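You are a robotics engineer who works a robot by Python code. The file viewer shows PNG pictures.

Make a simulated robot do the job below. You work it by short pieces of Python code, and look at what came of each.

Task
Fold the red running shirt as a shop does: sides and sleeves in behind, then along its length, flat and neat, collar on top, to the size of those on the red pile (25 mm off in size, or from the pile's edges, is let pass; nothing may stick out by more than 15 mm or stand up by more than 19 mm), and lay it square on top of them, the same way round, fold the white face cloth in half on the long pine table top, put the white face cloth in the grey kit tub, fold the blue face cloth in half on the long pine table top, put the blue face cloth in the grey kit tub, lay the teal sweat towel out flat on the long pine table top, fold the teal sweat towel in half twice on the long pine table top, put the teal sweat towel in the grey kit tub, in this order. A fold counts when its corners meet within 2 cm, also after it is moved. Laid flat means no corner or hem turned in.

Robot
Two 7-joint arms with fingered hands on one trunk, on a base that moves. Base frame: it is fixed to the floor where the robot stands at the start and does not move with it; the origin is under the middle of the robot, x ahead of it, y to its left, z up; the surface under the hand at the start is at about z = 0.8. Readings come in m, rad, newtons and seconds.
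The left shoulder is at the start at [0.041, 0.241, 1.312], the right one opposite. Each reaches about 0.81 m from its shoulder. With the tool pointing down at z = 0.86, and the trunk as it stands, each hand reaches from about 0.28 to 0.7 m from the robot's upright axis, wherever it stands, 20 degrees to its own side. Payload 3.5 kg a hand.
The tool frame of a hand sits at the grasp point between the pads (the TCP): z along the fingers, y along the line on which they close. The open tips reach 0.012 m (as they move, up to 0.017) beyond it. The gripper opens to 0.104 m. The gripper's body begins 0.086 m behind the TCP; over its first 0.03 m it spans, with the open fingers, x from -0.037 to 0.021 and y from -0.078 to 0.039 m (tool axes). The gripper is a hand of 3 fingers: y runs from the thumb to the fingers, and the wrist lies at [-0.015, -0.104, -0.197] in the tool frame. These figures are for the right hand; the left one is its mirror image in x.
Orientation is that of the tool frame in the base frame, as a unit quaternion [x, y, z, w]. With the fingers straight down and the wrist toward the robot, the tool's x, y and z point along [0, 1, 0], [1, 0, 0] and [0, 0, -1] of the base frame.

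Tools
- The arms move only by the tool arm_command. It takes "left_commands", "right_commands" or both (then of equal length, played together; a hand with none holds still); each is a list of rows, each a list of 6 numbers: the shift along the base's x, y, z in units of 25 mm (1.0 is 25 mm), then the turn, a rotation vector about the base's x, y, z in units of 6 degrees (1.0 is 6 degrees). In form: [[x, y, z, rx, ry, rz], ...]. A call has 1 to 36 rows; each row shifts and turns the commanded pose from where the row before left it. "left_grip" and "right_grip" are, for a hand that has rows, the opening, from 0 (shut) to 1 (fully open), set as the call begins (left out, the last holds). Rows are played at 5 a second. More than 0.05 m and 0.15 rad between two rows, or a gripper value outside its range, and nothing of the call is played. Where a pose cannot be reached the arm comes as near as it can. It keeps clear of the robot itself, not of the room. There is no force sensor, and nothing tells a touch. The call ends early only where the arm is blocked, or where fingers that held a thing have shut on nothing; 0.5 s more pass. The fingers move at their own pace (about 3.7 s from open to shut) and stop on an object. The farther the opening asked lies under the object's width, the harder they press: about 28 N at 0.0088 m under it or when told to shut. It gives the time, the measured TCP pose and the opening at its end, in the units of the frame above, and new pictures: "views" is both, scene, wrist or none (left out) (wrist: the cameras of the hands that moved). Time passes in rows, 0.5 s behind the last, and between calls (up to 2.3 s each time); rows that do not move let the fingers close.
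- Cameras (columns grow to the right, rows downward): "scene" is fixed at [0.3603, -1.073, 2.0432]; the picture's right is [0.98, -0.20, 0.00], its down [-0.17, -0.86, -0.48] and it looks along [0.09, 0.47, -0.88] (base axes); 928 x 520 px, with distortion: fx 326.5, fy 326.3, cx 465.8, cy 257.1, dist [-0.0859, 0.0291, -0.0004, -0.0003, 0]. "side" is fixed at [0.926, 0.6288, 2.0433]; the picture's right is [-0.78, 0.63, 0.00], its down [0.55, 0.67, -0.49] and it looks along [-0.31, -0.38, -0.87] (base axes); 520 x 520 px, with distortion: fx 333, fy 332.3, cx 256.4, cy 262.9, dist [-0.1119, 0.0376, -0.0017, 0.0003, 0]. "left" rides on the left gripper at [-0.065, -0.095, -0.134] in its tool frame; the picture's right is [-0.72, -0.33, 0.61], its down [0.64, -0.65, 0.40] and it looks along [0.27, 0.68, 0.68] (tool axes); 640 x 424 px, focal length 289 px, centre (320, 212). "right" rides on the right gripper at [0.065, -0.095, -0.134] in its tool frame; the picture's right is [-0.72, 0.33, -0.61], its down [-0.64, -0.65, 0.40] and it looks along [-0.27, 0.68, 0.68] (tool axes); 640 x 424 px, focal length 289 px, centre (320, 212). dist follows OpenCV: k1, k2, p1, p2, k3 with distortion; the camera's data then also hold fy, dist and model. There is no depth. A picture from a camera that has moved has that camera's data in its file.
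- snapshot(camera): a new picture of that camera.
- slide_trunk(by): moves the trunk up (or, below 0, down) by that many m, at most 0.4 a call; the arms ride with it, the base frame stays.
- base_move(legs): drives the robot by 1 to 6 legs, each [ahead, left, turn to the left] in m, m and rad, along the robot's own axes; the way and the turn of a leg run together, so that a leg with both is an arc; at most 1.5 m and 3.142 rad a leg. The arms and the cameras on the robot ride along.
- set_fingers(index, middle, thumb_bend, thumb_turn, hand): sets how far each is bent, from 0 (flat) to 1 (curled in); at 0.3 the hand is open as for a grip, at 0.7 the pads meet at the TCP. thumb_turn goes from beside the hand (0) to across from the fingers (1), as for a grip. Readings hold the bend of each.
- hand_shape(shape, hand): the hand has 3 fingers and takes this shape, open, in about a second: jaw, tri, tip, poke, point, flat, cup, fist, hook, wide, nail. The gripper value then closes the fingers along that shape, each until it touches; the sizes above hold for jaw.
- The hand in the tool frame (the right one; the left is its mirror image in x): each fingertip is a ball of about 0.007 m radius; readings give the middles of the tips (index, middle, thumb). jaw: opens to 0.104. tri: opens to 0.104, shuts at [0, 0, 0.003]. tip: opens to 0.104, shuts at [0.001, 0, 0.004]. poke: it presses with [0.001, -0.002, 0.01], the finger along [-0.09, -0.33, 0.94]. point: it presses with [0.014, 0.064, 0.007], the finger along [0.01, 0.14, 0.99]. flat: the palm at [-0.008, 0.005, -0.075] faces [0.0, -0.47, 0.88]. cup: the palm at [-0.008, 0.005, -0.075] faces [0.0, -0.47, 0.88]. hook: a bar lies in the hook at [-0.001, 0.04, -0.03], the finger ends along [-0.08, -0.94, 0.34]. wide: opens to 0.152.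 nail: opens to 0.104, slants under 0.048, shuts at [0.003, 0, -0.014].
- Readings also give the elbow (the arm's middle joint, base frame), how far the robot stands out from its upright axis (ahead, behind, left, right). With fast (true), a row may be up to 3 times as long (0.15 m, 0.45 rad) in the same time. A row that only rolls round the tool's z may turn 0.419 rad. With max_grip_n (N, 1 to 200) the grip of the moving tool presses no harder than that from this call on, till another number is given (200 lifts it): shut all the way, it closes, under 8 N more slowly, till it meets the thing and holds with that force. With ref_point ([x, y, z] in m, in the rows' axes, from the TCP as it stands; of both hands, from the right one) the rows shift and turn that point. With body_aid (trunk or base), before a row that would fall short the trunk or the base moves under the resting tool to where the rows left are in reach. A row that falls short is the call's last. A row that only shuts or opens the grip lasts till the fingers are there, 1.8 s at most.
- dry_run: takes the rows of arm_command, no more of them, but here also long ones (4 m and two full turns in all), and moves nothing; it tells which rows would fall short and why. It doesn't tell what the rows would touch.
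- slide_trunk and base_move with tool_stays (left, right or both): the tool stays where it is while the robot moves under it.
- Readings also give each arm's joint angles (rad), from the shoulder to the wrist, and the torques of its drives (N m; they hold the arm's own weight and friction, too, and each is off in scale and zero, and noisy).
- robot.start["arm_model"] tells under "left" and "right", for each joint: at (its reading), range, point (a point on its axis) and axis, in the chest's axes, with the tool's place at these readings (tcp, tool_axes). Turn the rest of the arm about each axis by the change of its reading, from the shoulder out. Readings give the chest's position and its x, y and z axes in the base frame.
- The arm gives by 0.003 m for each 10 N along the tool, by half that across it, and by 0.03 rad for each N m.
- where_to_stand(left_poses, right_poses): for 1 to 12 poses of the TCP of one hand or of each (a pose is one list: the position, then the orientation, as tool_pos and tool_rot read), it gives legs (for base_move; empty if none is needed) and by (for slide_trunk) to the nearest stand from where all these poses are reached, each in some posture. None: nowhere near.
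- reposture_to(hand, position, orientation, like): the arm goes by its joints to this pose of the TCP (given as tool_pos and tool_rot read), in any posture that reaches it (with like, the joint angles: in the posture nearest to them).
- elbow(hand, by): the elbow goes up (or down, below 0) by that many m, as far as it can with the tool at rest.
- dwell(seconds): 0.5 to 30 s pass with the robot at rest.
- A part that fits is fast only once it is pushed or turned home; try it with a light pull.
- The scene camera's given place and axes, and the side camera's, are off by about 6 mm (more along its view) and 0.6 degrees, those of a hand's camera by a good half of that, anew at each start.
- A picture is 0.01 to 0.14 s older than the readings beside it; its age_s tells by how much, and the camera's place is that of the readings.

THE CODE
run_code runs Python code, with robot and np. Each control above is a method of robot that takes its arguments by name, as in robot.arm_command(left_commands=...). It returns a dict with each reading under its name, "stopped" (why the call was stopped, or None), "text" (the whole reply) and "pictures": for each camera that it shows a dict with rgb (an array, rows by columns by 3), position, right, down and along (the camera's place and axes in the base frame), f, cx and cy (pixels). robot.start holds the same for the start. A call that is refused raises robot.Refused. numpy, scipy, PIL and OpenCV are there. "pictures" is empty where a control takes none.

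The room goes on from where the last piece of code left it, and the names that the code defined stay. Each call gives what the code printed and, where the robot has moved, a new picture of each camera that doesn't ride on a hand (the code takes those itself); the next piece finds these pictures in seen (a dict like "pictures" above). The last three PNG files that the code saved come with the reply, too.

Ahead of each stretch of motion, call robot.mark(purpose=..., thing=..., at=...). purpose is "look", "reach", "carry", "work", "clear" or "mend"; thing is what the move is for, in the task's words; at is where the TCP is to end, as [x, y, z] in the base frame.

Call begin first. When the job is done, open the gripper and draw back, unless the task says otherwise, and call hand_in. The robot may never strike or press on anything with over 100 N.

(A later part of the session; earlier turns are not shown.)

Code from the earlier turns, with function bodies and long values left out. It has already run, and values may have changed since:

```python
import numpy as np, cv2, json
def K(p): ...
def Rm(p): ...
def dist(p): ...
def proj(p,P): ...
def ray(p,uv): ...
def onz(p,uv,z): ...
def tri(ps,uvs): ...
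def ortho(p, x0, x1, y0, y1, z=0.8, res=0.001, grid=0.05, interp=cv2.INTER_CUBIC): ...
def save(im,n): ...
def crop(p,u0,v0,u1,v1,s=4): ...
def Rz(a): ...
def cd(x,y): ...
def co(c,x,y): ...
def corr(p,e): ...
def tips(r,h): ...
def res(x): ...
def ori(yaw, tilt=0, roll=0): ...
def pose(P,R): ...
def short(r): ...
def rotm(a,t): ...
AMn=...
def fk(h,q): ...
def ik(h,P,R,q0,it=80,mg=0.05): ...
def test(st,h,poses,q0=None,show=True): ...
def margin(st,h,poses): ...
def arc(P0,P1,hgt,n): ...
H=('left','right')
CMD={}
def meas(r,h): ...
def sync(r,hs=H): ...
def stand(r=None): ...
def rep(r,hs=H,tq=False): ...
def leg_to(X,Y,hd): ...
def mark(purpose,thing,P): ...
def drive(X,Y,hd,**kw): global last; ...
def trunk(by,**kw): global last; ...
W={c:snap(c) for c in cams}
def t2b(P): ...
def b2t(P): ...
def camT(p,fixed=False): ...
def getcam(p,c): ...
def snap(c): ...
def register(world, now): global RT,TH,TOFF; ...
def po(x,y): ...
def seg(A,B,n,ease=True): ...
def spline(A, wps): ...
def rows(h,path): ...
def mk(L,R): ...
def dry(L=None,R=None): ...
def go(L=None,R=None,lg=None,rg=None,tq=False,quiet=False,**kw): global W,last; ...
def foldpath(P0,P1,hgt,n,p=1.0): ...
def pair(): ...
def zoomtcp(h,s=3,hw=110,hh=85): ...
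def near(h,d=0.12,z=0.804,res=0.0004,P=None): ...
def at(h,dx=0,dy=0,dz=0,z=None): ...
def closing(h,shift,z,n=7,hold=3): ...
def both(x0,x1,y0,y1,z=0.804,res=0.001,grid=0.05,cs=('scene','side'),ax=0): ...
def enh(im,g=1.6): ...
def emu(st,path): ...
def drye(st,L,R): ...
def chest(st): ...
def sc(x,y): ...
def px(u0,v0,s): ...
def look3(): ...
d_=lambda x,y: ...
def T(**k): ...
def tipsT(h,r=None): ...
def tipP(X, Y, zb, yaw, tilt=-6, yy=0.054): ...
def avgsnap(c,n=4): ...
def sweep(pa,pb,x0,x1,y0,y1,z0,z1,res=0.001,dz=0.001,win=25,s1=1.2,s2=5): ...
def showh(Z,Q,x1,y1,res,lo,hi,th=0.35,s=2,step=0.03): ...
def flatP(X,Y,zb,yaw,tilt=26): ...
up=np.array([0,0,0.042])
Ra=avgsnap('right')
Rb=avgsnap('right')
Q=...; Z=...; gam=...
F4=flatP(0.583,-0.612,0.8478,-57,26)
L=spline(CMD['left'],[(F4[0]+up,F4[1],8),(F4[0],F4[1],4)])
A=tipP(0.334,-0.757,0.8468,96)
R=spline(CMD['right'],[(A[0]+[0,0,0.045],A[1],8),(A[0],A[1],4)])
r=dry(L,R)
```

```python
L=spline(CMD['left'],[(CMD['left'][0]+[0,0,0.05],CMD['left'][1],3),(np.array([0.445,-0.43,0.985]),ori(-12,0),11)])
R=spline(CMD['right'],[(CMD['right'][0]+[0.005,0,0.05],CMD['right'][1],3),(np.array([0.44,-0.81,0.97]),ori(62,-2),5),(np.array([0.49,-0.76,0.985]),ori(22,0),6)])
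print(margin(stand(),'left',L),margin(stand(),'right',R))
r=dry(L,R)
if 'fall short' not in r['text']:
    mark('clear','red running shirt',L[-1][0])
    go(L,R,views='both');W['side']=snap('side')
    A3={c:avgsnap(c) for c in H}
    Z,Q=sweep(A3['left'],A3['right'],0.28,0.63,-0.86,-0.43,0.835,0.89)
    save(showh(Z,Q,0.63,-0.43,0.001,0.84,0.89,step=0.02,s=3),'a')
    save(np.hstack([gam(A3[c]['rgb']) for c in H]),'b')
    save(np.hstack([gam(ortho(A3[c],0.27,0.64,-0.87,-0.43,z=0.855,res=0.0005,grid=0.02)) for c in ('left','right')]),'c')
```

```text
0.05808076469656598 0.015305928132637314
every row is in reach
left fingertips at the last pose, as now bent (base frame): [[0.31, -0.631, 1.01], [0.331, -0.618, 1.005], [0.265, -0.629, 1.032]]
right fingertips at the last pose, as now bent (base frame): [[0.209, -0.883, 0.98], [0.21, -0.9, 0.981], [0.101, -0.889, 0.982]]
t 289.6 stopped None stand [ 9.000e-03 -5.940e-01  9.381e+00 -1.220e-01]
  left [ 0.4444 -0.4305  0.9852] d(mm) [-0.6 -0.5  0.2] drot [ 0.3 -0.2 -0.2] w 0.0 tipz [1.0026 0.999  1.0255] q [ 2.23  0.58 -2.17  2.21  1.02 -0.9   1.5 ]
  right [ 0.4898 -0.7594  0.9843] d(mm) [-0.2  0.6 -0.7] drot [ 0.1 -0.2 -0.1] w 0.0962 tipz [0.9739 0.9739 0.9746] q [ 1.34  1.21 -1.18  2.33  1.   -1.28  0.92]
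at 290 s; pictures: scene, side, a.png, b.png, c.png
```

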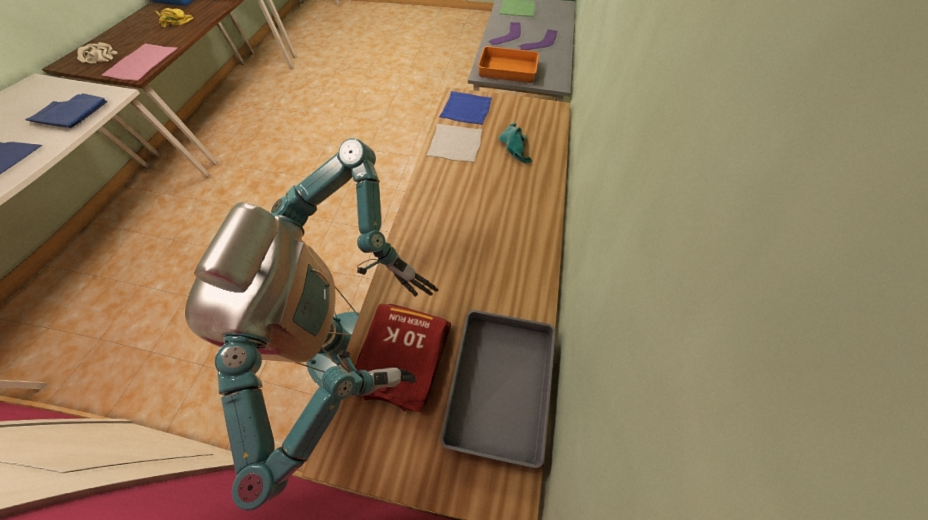

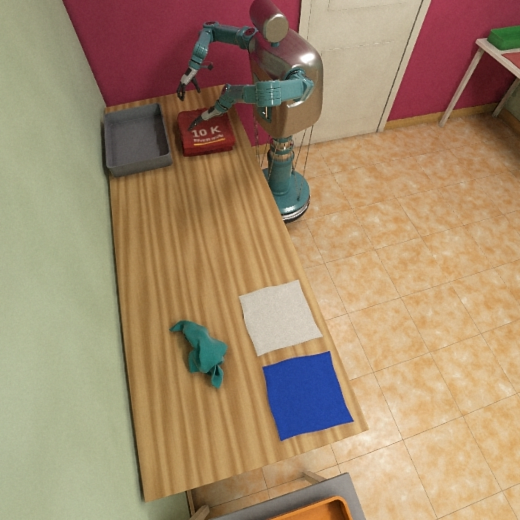

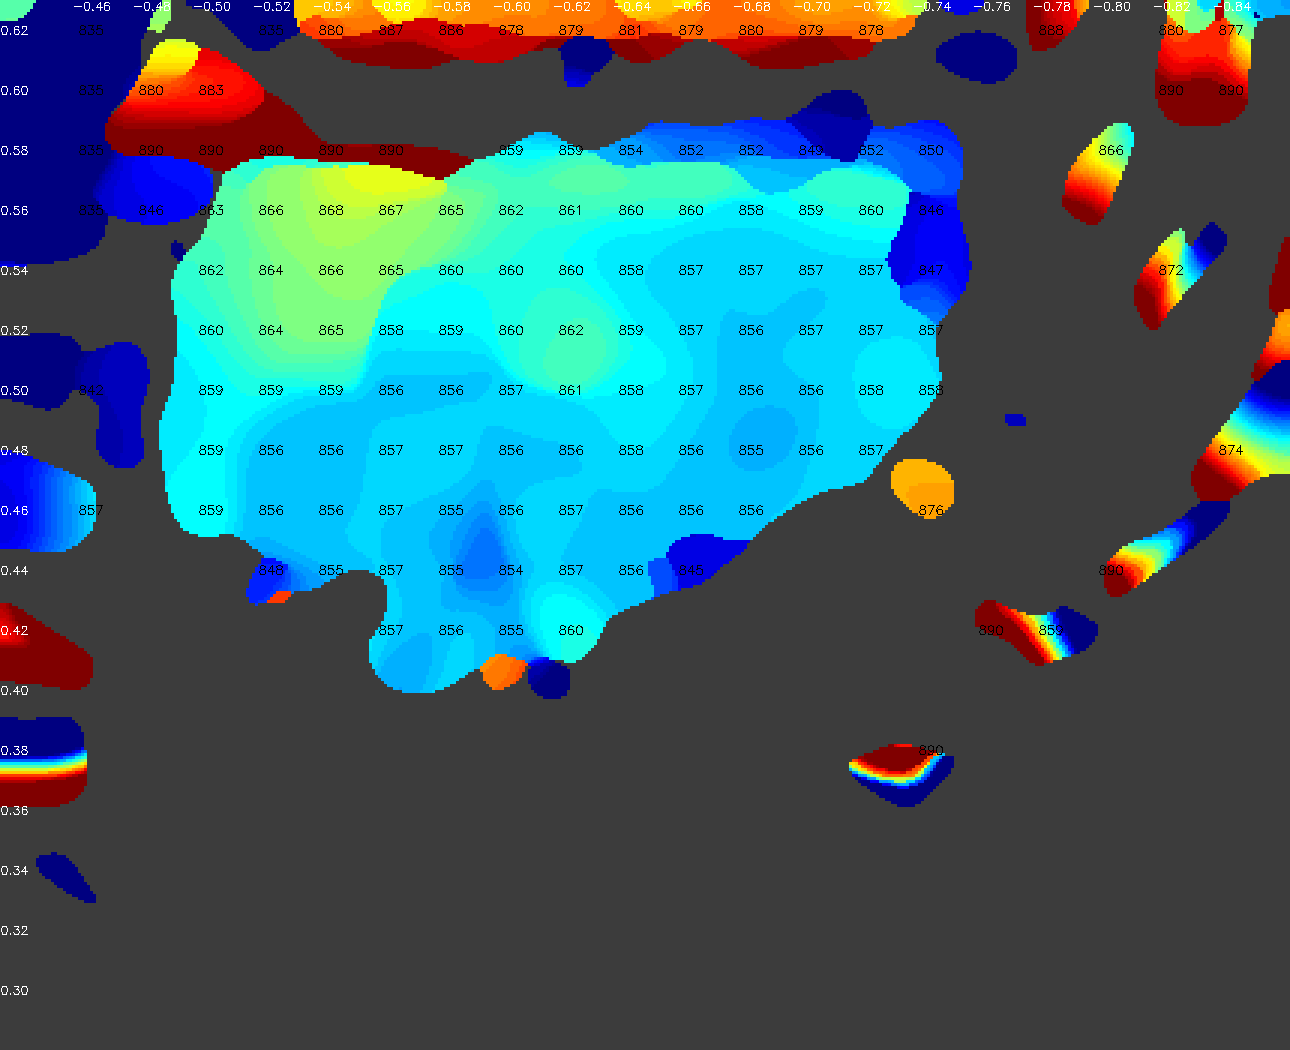

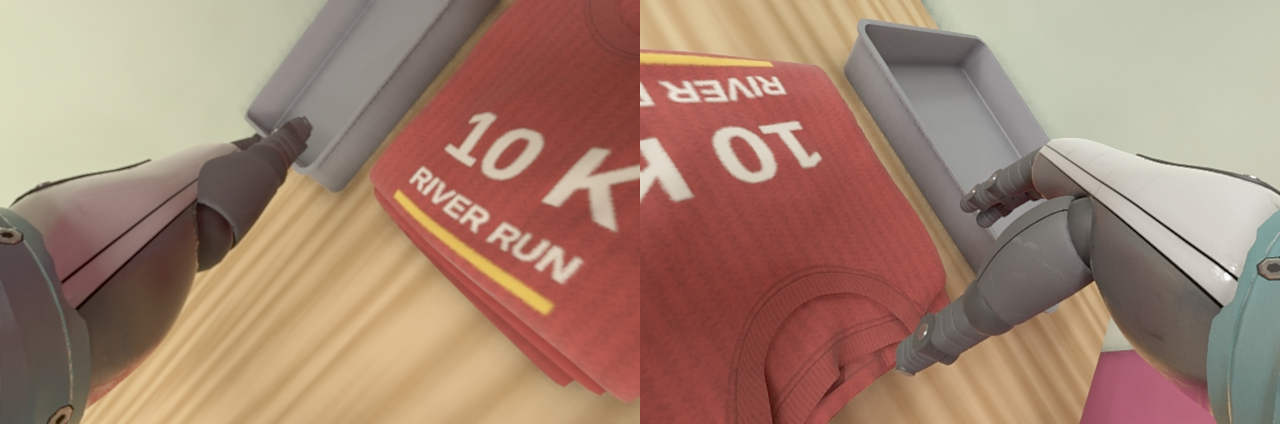

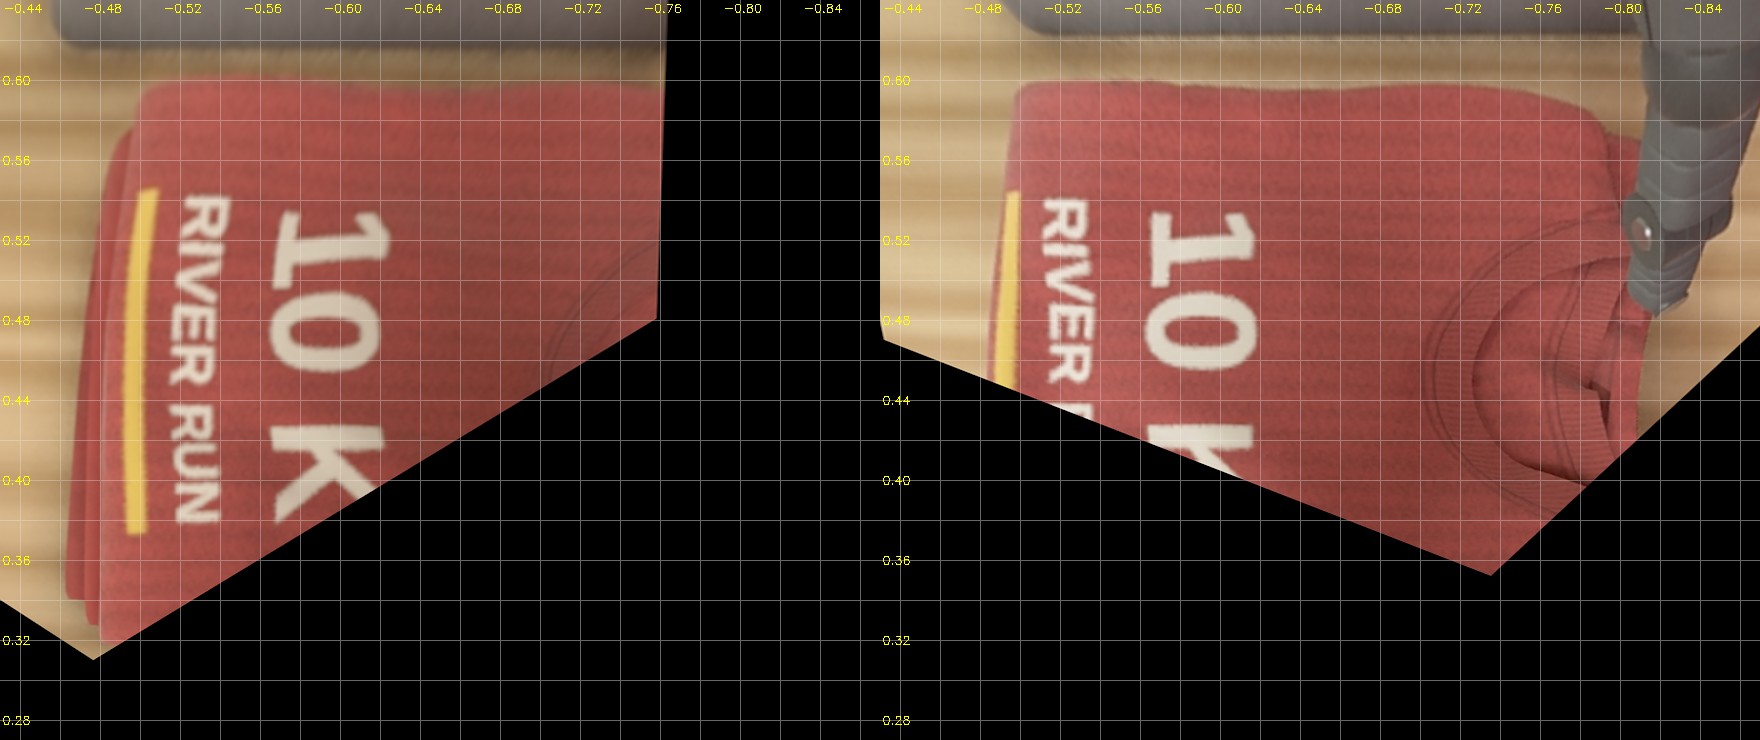

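```python
for c in ('scene','side'): W[c]=snap(c)
save(both(0.2,1.0,0.3,1.02,z=0.802,res=0.0009,ax=1),'a')
save(both(0.6,1.05,-0.95,-0.40,z=0.803,res=0.0009,ax=1),'b')
for tr in (-0.122,-0.16,-0.2):
    st=(0.07,-0.67,0,tr)
    print(tr,[round(margin(st,'left',[((X,-0.67+0.108,z),ori(0,t))]),3) for X,z,t in [(0.87,0.93,45),(0.87,0.93,35),(0.83,0.87,28),(0.80,0.84,15),(0.765,0.82,0),(0.765,0.82,8)]])
```

```text
-0.122 [np.float64(0.014), np.float64(0.011), np.float64(0.024), np.float64(0.024), np.float64(0.017), np.float64(0.036)]
-0.16 [np.float64(0.034), np.float64(0.029), np.float64(0.045), np.float64(0.044), np.float64(0.036), np.float64(0.056)]
-0.2 [np.float64(0.053), np.float64(0.045), np.float64(0.064), np.float64(0.063), np.float64(0.053), np.float64(0.075)]
at 290 s; pictures: a.png, b.png
```

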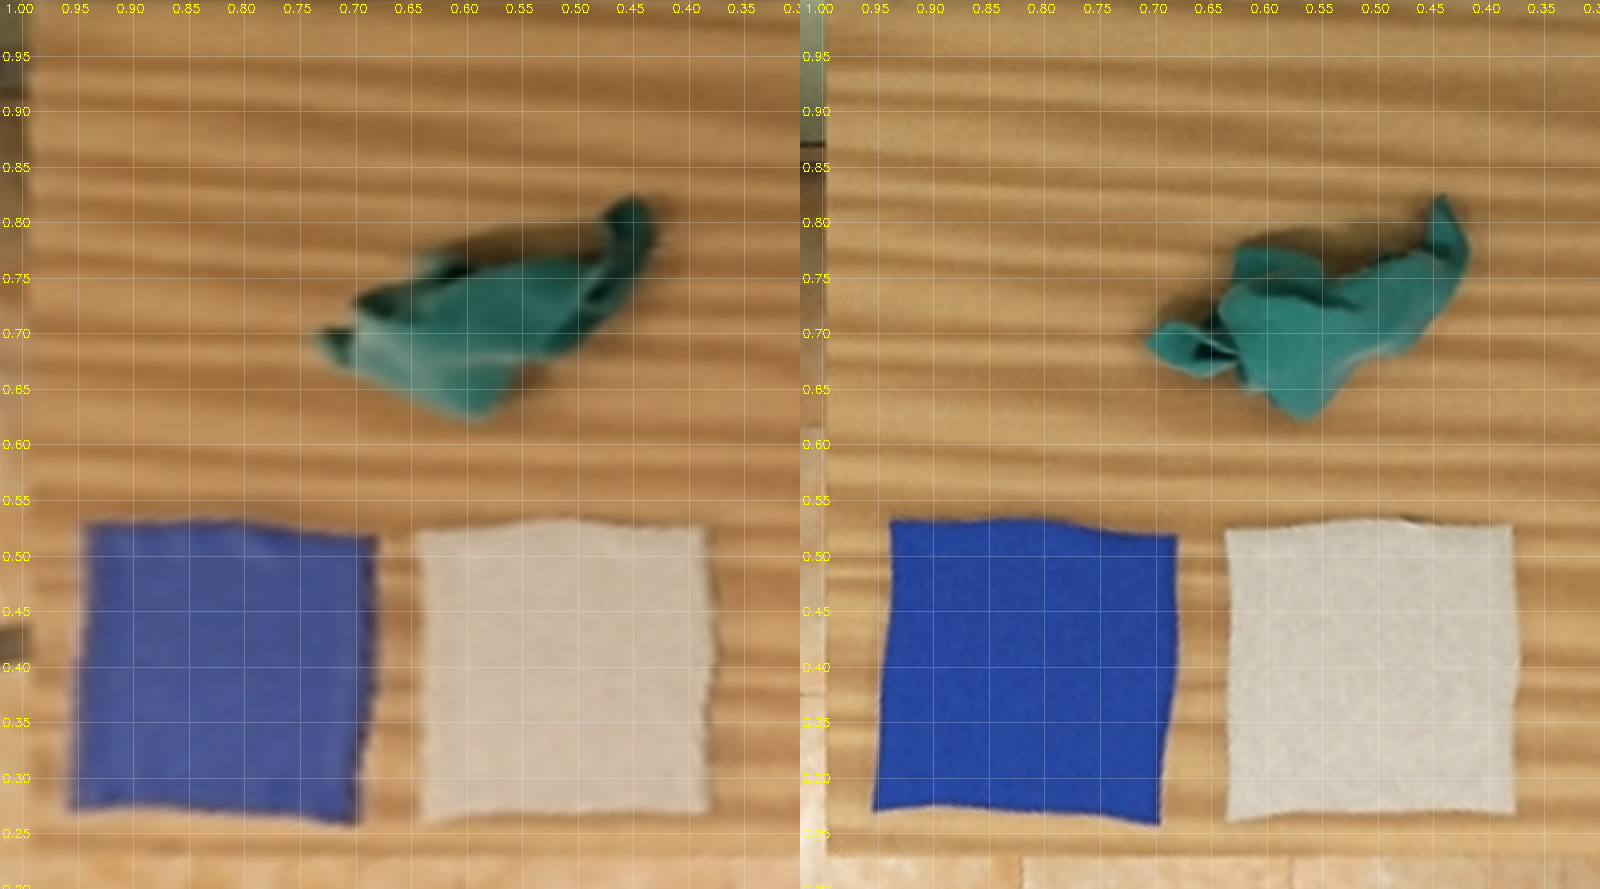

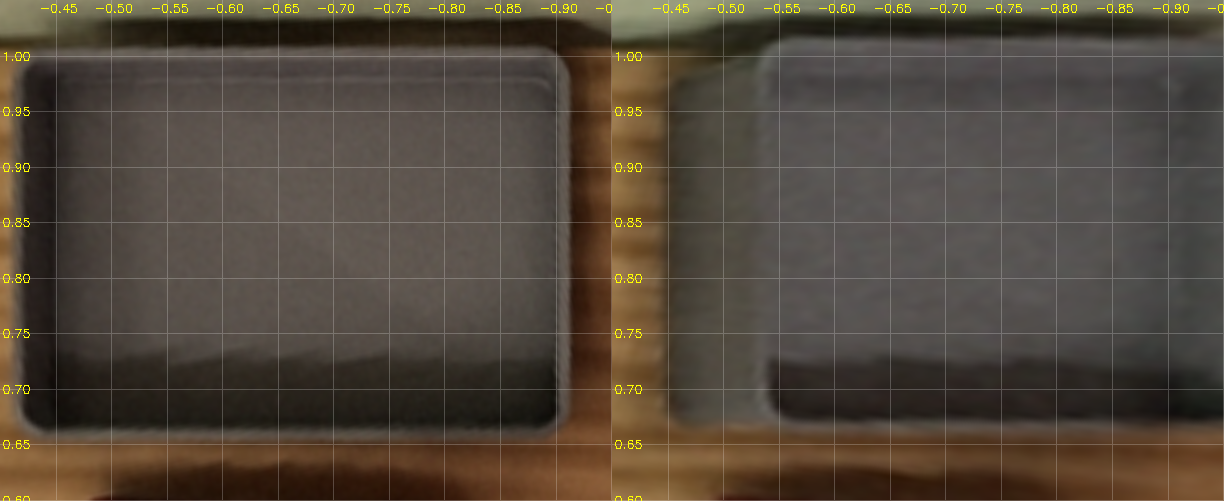

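```python
mark('reach','white face cloth',[0.395,0.62,0.9])
last=robot.hand_shape(shape='jaw',hand='left')
drive(-0.11,0.51,0)
trunk(-0.066)
for c in ('scene','side','left','right'): W[c]=snap(c)
save(pair(),'a')
save(np.hstack([ortho(W[c],0.2,0.6,0.32,0.72,z=0.802,res=0.0006,grid=0.02) for c in ('left','right','side')]),'b')
```

```text
t 296.4 stopped None stand [-0.092  0.501 -0.818 -0.122]
  left [0.3692 0.5824 0.9847] d(mm) [0. 0. 0.] drot [0. 0. 0.] w 0.0975 tipz [0.9758 0.9739 0.9753] q [ 2.23  0.58 -2.18  2.21  1.02 -0.9   1.5 ]
  right [0.3533 0.2505 0.9845] d(mm) [0. 0. 0.] drot [0. 0. 0.] w 0.0962 tipz [0.974  0.974  0.9749] q [ 1.34  1.21 -1.18  2.33  1.   -1.28  0.92]
t 298.3 stopped None stand [-0.093  0.501 -0.818 -0.188]
  left [0.3688 0.5813 0.9194] d(mm) [0. 0. 0.] drot [0. 0. 0.] w 0.0975 tipz [0.9105 0.9087 0.91  ] q [ 1.59  0.72 -1.4   2.3   0.91 -1.45  1.18]
  right [0.3528 0.2497 0.919 ] d(mm) [0. 0. 0.] drot [0. 0. 0.] w 0.0962 tipz [0.9086 0.9085 0.9093] q [ 0.99  1.15 -0.71  2.42  0.96 -1.44  0.86]
[0.1569, 0.4683, 1.1247] [[0.9009, -0.3843, -0.2016], [0.3924, 0.9198, 0.0], [0.1854, -0.0791, 0.9795]]
at 301 s; pictures: scene, side, a.png
```

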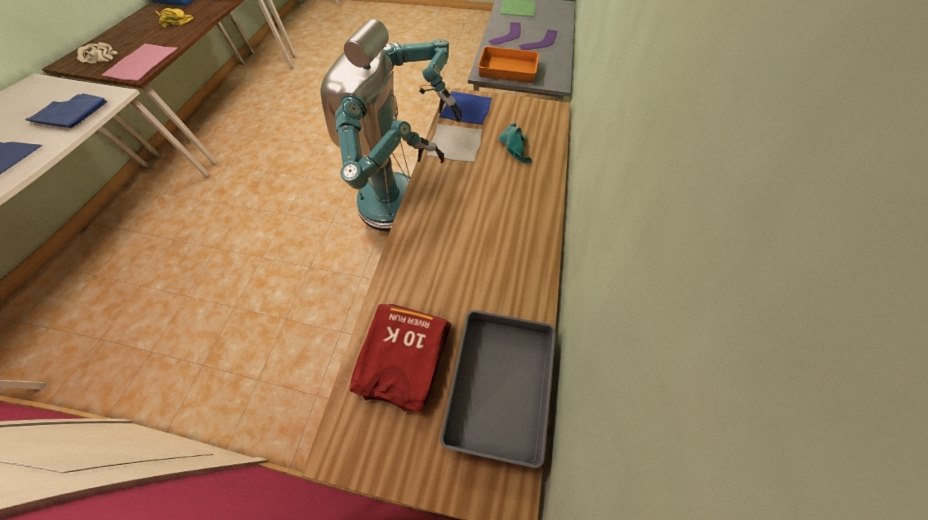

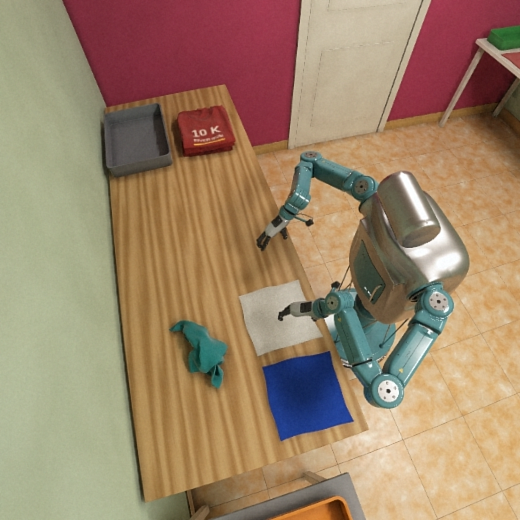

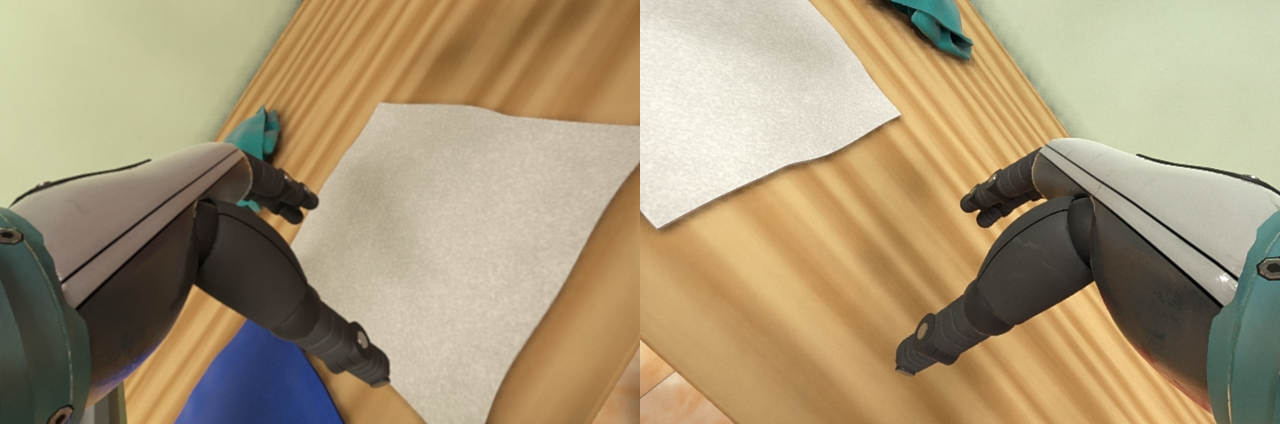

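```python
def corner(cam,uv,z=0.803,win=4):
    g=cv2.cvtColor(np.ascontiguousarray(cam['rgb']).astype(np.uint8),cv2.COLOR_RGB2GRAY)
    return onz(cam,[uv],z)[0]
print('R far-right',onz(W['right'],[(260.5,116)],0.803),'R near-right',onz(W['right'],[(18,228)],0.803))
print('L far-right',onz(W['left'],[(379,102)],0.803))
print('tri',tri([W['left'],W['right']],[(379,102),(260.5,116)]))
save(np.hstack([ortho(W[c],0.2,0.6,0.32,0.72,z=0.803,res=0.0005,grid=0.02) for c in ('left','right')]),'a')
save(np.hstack([ortho(W[c],0.2,0.6,0.32,0.72,z=0.803,res=0.0005,grid=0.02) for c in ('side','scene')]),'b')
```

```text
R far-right [[0.54421971 0.38886028 0.803     ]] R near-right [[0.28754118 0.38599179 0.803     ]]
L far-right [[0.54651742 0.38743429 0.803     ]]
tri (array([0.54402288, 0.38862624, 0.8041468 ]), [0.0008, 0.0008])
at 301 s; pictures: a.png, b.png
```

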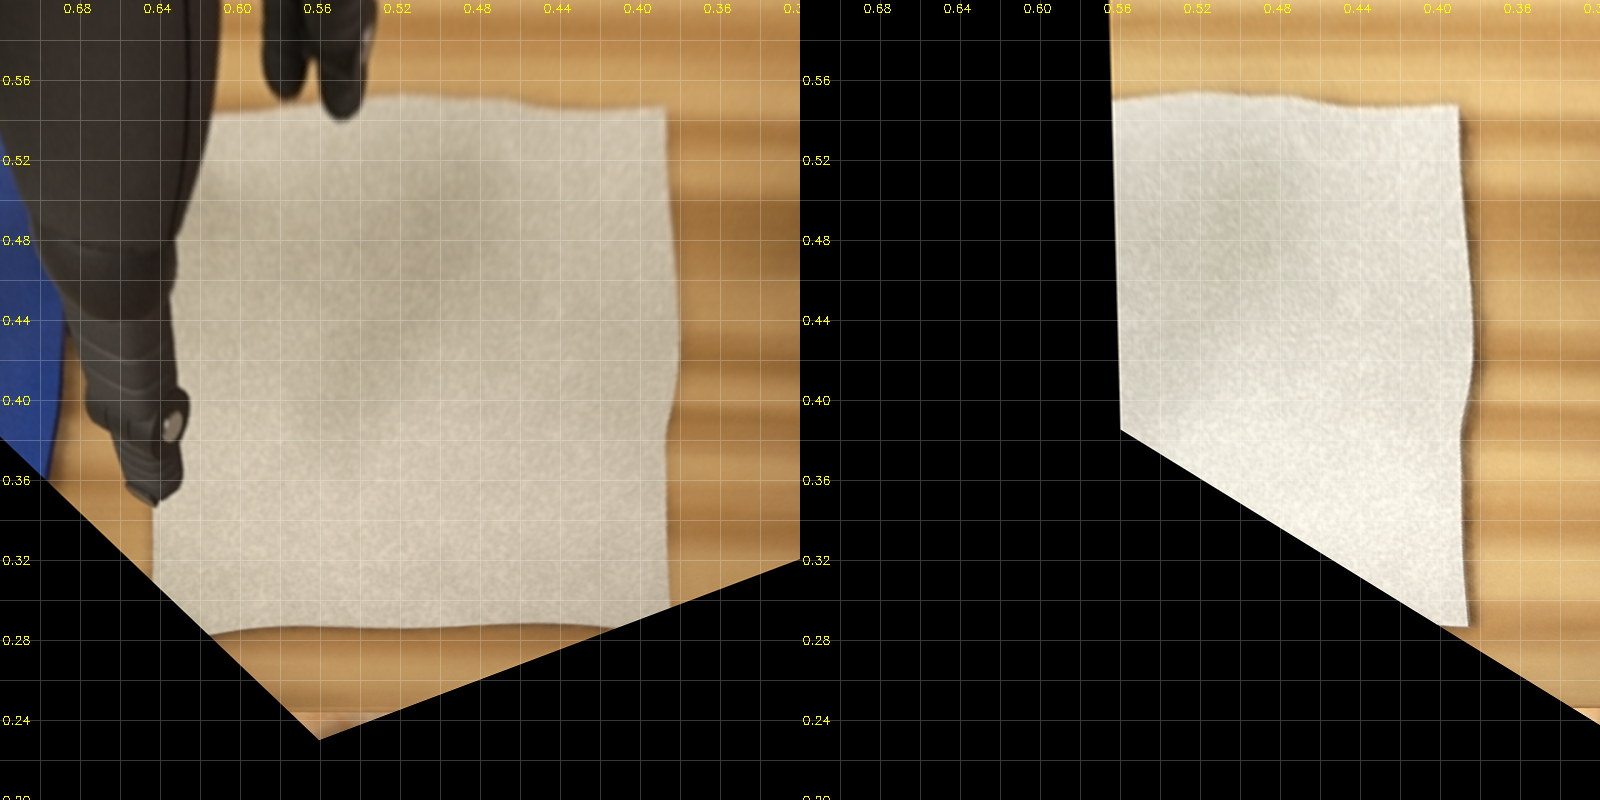

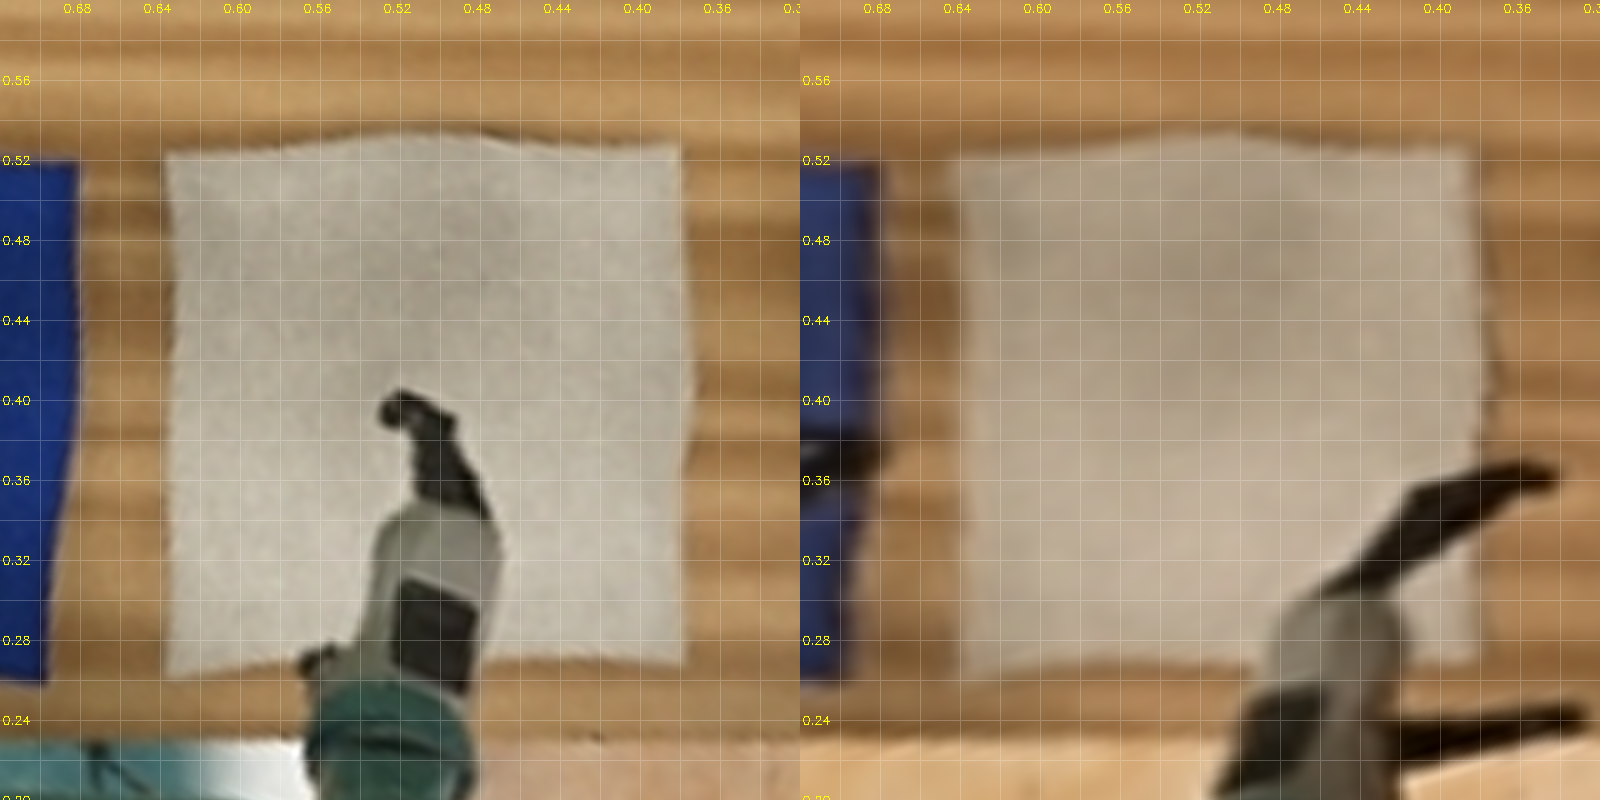

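```python
register([(0.527,0.379),(0.267,0.376),(0.525,0.601),(0.265,0.601)],[(0.547,0.388),(0.287,0.385),(0.5435,0.610),(0.2825,0.610)])
print(stand())
PL=np.array([0.393,0.610,0.83]);PR=np.array([0.3968,0.399,0.83])
L=spline(CMD['left'],[(PL+[0,0,0.04],ori(-2,1.5),7),(PL,ori(1,1.5),4)])
R=spline(CMD['right'],[(PR+[0,-0.005,0.04],ori(3,1.5),7),(PR,ori(1,1.5),4)])
r=dry(L,R)
if 'fall short' not in r['text']:
    mark('reach','white face cloth',PR)
    go(L,R,lg=0.36,rg=0.36,views='both',tq=True);W['side']=snap('side')
    save(pair(),'a')
    save(np.hstack([ortho(W[c],0.23,0.57,0.34,0.68,z=0.803,res=0.0004,grid=0.02) for c in ('left','right')]),'b')
```

```text
reg 0.21760605549868384 [0.02086099 0.00749955 0.        ] res [[-0.6, 0.5], [-0.6, -0.5], [0.1, 0.5], [1.1, -0.5]]
(np.float64(-0.1115843583555198), np.float64(0.49381425923840494), np.float64(-1.0353270174470577), -0.1883999999999999)
every row is in reach
left fingertips at the last pose, as now bent (base frame): [[0.653, 0.392, 0.828], [0.66, 0.408, 0.827], [0.545, 0.44, 0.826]]
right fingertips at the last pose, as now bent (base frame): [[0.578, 0.207, 0.827], [0.572, 0.191, 0.827], [0.475, 0.24, 0.825]]
t 306.1 stopped None stand [-0.111  0.494 -1.035 -0.188]
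  left [0.3938 0.6105 0.8292] d(mm) [ 0.8  0.5 -0.8] drot [ 0.2  0.1 -0.2] w 0.038 tipz [0.8196 0.8192 0.818 ] q [ 1.41  0.69 -1.52  2.14  0.57 -1.51  1.49]
    tq [15.24, 0.51, 6.55, 1.81, -0.79, 0.15, 0.1] tips [[-0.0059, 0.026, 0.0032], [0.0111, 0.0263, 0.0037], [0.0002, -0.027, 0.0036]] bend [0.56, 0.56, 0.56, 1.0]
  right [0.3967 0.3985 0.8292] d(mm) [-0.1 -0.5 -0.8] drot [-0.1  0.2  0.1] w 0.0359 tipz [0.8186 0.8193 0.819 ] q [ 1.05  0.48 -1.11  2.05  0.39 -1.66  1.14]
    tq [9.89, 0.57, 4.13, 3.06, -0.52, 0.41, 0.01] tips [[0.0057, 0.0254, 0.0042], [-0.0105, 0.0252, 0.0035], [-0.0001, -0.0255, 0.0026]] bend [0.56, 0.56, 0.57, 1.0]
at 306 s; pictures: scene, side, a.png, b.png
```

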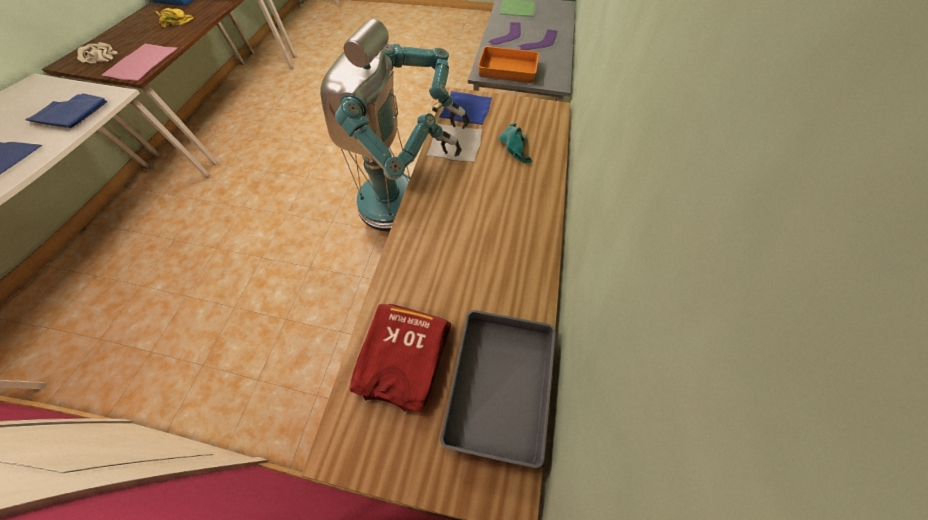

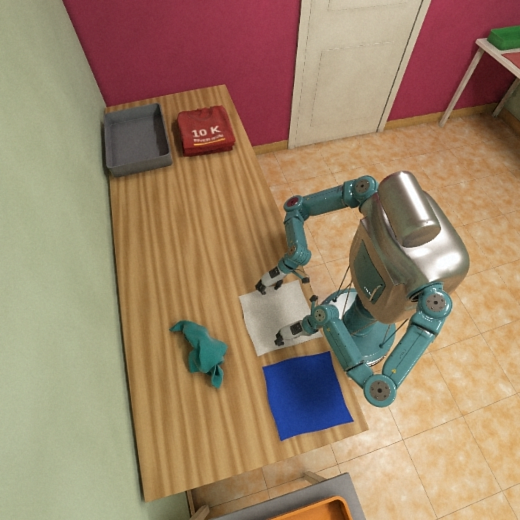

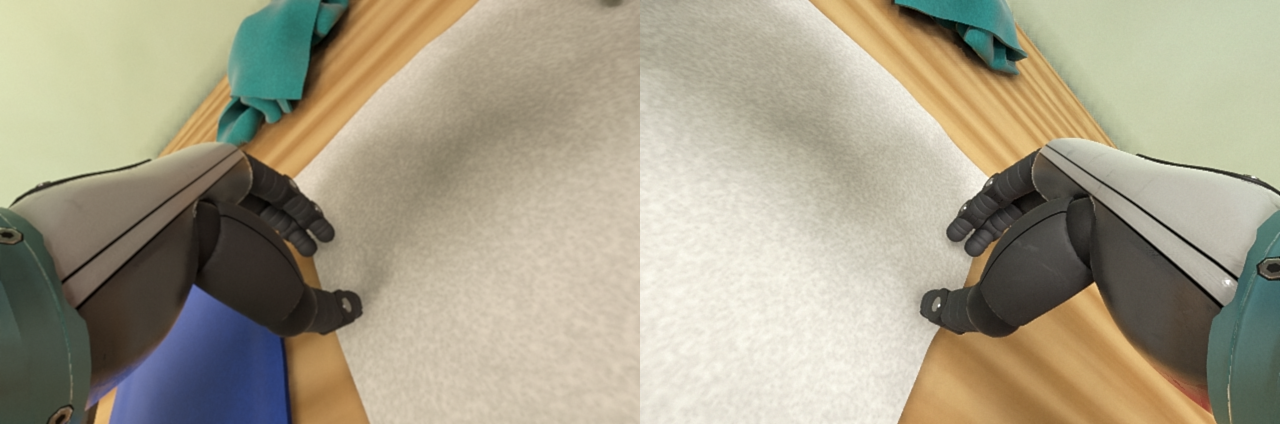

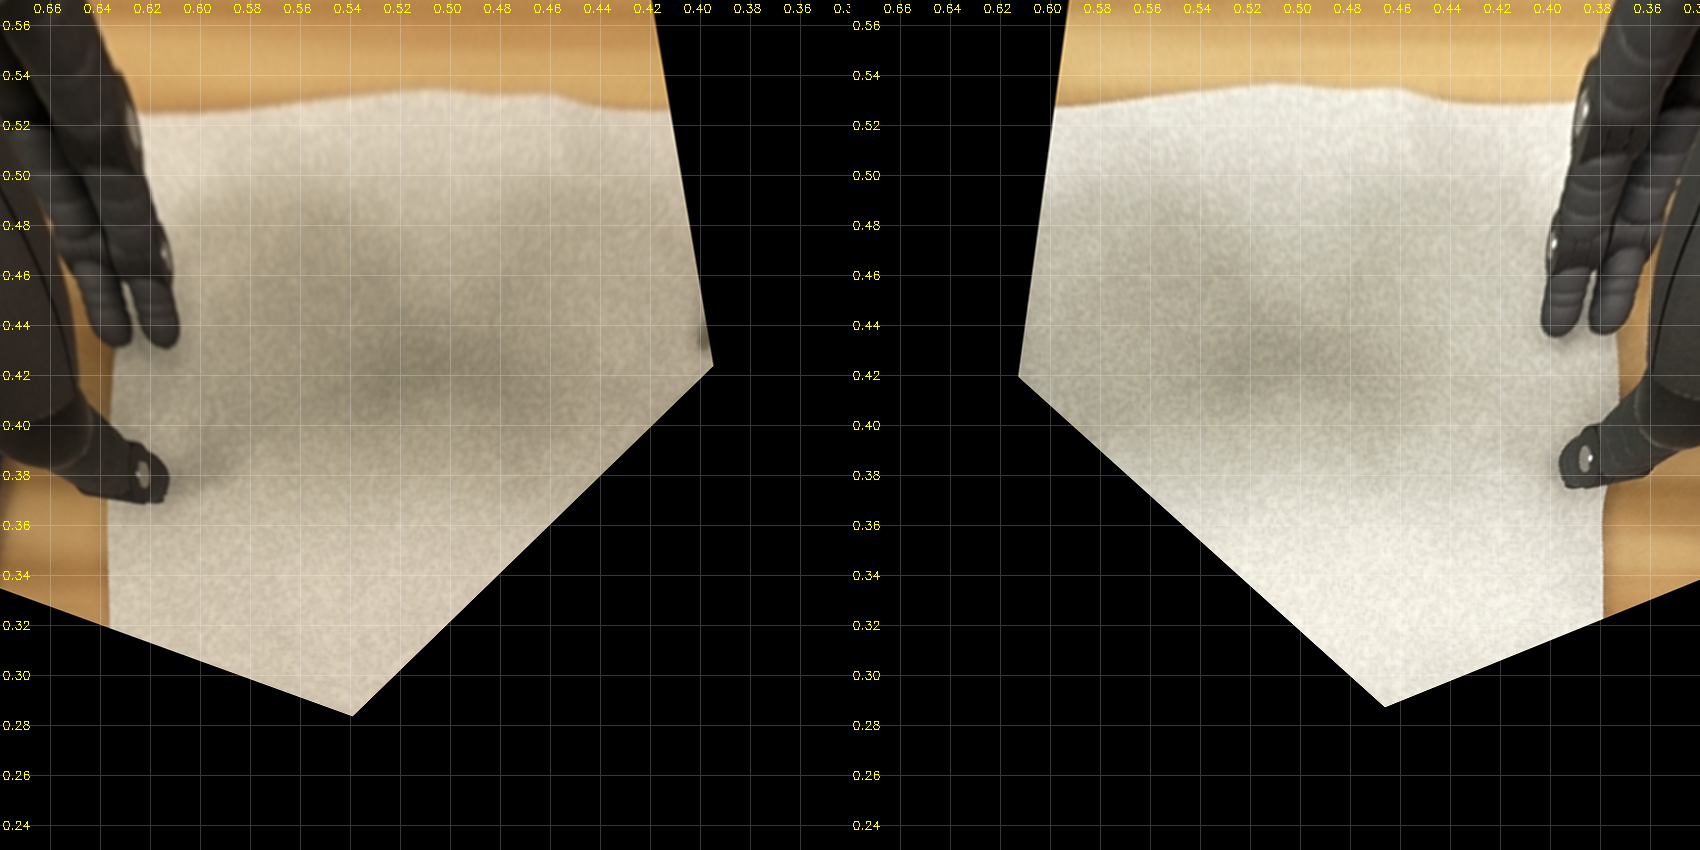

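```python
L=seg(CMD['left'],at('left',z=0.8118),4);R=seg(CMD['right'],at('right',z=0.8118),4)
mark('reach','white face cloth',R[-1][0])
go(L,R,tq=True)
print(last['left_elbow'],last['right_elbow'],AMn['right']['range'] if 'range' in AMn['right'] else list(AMn['right']))
```

```text
t 307.4 stopped None stand [-0.111  0.494 -1.035 -0.188]
  left [0.3937 0.6095 0.8137] d(mm) [ 0.7 -0.5  1.9] drot [ 0.1  0.  -0.2] w 0.0385 tipz [0.8042 0.8037 0.803 ] q [ 1.37  0.69 -1.53  2.11  0.53 -1.48  1.5 ]
    tq [11.69, 0.43, 4.22, 1.33, 0.01, -0.11, 0.06] tips [[-0.0059, 0.026, 0.0032], [0.0111, 0.0263, 0.0037], [0.0002, -0.0262, 0.003]] bend [0.56, 0.56, 0.55, 1.0]
  right [0.3967 0.399  0.8147] d(mm) [-0.1 -0.   2.9] drot [0.  0.1 0.1] w 0.0372 tipz [0.8041 0.8055 0.8038] q [ 1.03  0.48 -1.12  2.03  0.36 -1.62  1.14]
    tq [7.63, 0.28, 2.48, 1.52, 0.23, 0.03, -0.06] tips [[0.0057, 0.0254, 0.0042], [-0.0113, 0.0258, 0.0028], [-0.0002, -0.0274, 0.0032]] bend [0.56, 0.56, 0.55, 1.0]
[0.549, 0.746, 1.025] [0.231, 0.049, 0.941] ['at', 'pt', 'ax', 'tcp', 'R', 'rg']
at 307 s; pictures: scene, side
```

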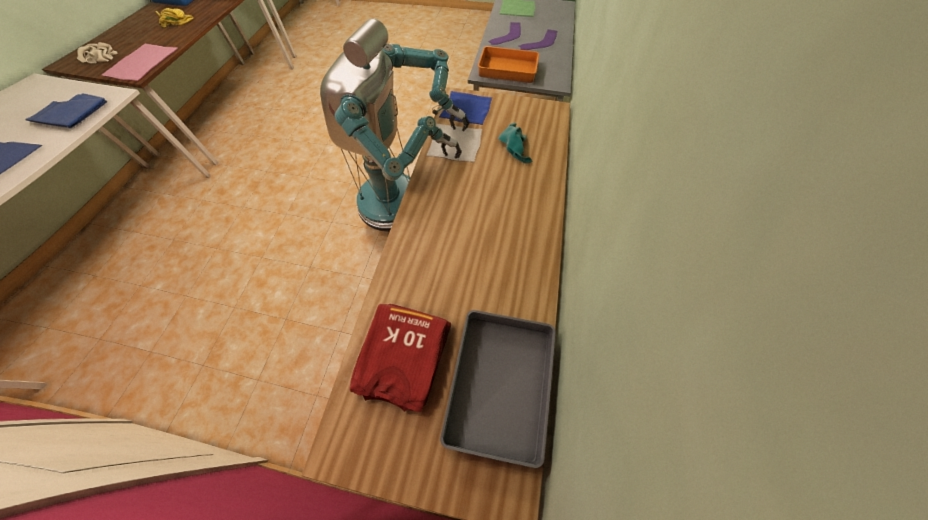

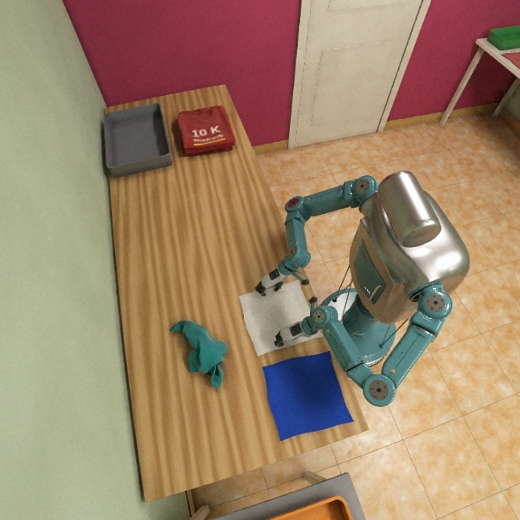

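```python
L=closing('left',0,0.8123,6,3);R=closing('right',0,0.8132,6,3)
L+=seg(L[-1],(L[-1][0]+[0.005,0,0.04],ori(1,4)),4);R+=seg(R[-1],(R[-1][0]+[0.005,0,0.039],ori(1,4)),4)
mark('work','white face cloth',R[-1][0])
go(L,R,lg=0,rg=0,views='both',tq=True);W['side']=snap('side')
save(pair(),'a')
save(crop(W['side'],220,250,350,380,6),'b')
```

```text
t 310.4 stopped None stand [-0.111  0.494 -1.035 -0.188]
  left [0.3982 0.6105 0.8517] d(mm) [ 0.2  0.5 -0.6] drot [-0.1  0.2 -0. ] w 0.0 tipz [0.841  0.8417 0.8406] q [ 1.44  0.7  -1.5   2.17  0.57 -1.54  1.5 ]
    tq [16.18, 0.22, 6.94, 1.71, -0.76, 0.0, 0.09] tips [[-0.0067, 0.0023, 0.0039], [0.0085, 0.0021, 0.0031], [-0.0004, -0.0112, 0.0034]] bend [0.7, 0.71, 0.7, 1.0]
  right [0.4023 0.3988 0.8522] d(mm) [ 0.5 -0.2 -0. ] drot [-0.1  0.2 -0. ] w 0.0 tipz [0.8412 0.8409 0.8401] q [ 1.08  0.47 -1.08  2.08  0.38 -1.7   1.13]
    tq [10.79, -0.22, 4.26, 2.62, -0.46, 0.26, 0.01] tips [[0.0058, 0.0028, 0.0042], [-0.01, 0.0053, 0.0047], [-0.0001, -0.0126, 0.0043]] bend [0.7, 0.7, 0.69, 1.0]
at 311 s; pictures: scene, side, a.png, b.png
```

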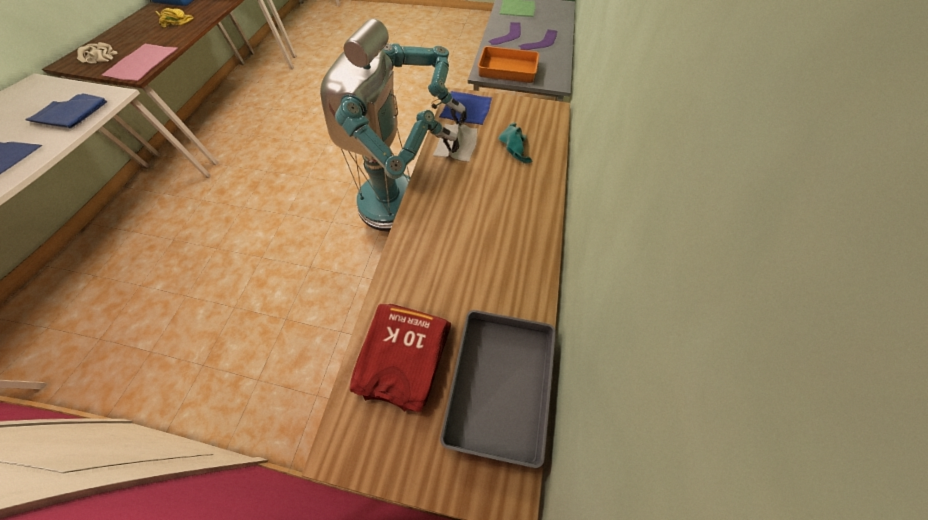

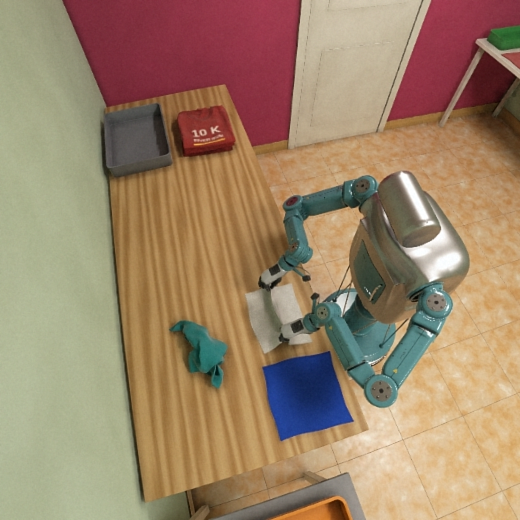

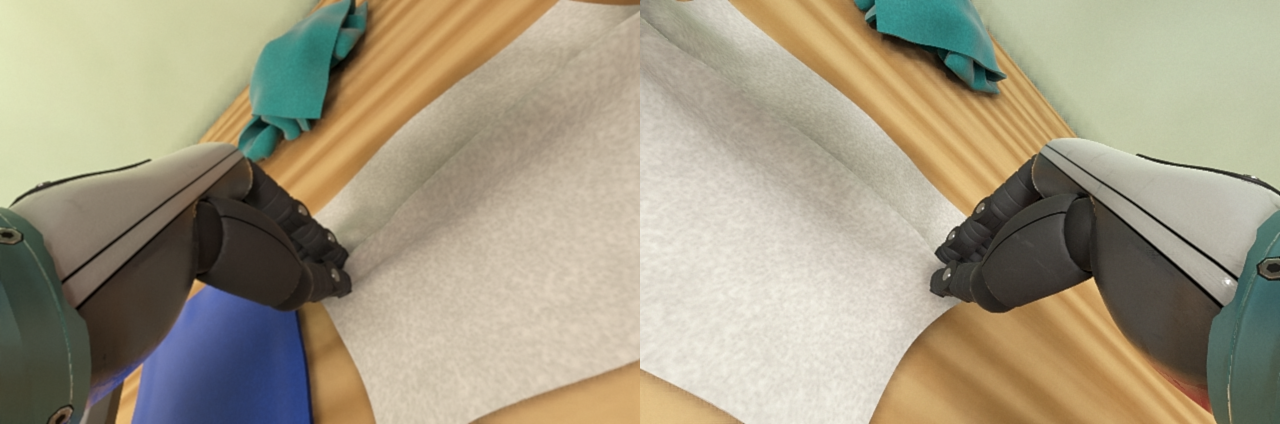

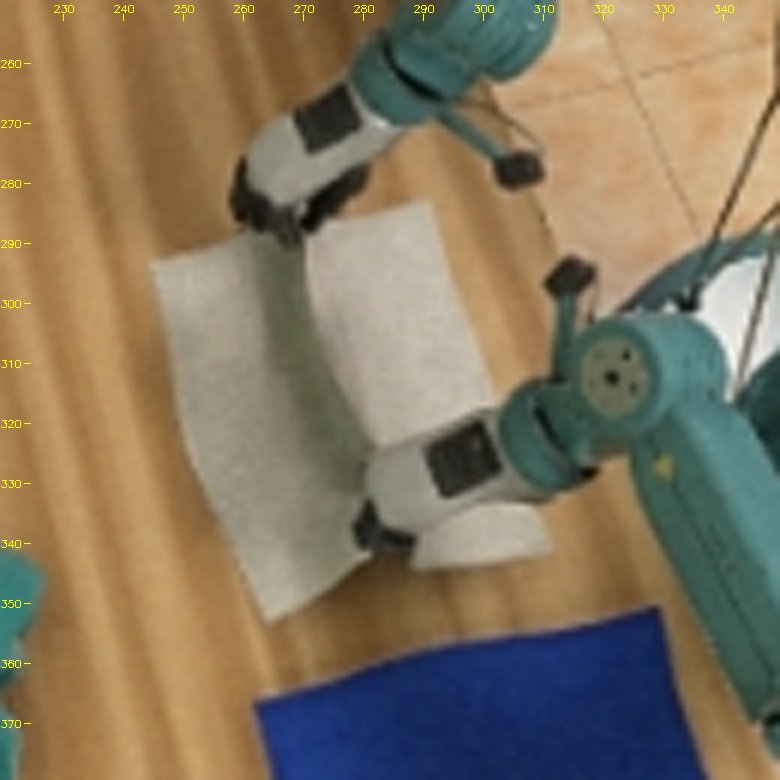

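```python
L=spline(CMD['left'],[(np.array([0.44,0.611,0.915]),ori(0,10),4),(np.array([0.545,0.611,0.952]),ori(0,14),7)])
R=spline(CMD['right'],[(np.array([0.44,0.398,0.915]),ori(0,10),4),(np.array([0.545,0.398,0.952]),ori(0,14),7)])
r=dry(L,R)
if 'fall short' not in r['text']:
    mark('work','white face cloth',R[-1][0])
    go(L,R,views='both');W['side']=snap('side')
    save(pair(),'a')
    save(np.hstack([crop(W['side'],200,250,330,380,6),crop(W['scene'],430,90,530,188,8)[:780]]),'b')
```

```text
every row is in reach
left fingertips at the last pose, as now bent (base frame): [[0.743, 0.356, 0.948], [0.748, 0.37, 0.949], [0.733, 0.367, 0.945]]
right fingertips at the last pose, as now bent (base frame): [[0.668, 0.169, 0.949], [0.664, 0.153, 0.948], [0.653, 0.169, 0.945]]
t 313.7 stopped None stand [-0.111  0.494 -1.035 -0.188]
  left [0.5453 0.6118 0.9515] d(mm) [ 0.3  0.8 -0.5] drot [0.1 0.2 0.2] w 0.0 tipz [0.9409 0.941  0.9385] q [ 1.63  0.58 -1.39  1.72  0.65 -1.33  1.2 ]
  right [0.5456 0.398  0.9513] d(mm) [ 0.6 -0.  -0.7] drot [-0.2  0.1  0.2] w 0.0 tipz [0.9409 0.9403 0.938 ] q [ 1.36  0.34 -1.01  1.63  0.42 -1.48  0.94]
at 314 s; pictures: scene, side, a.png, b.png
```

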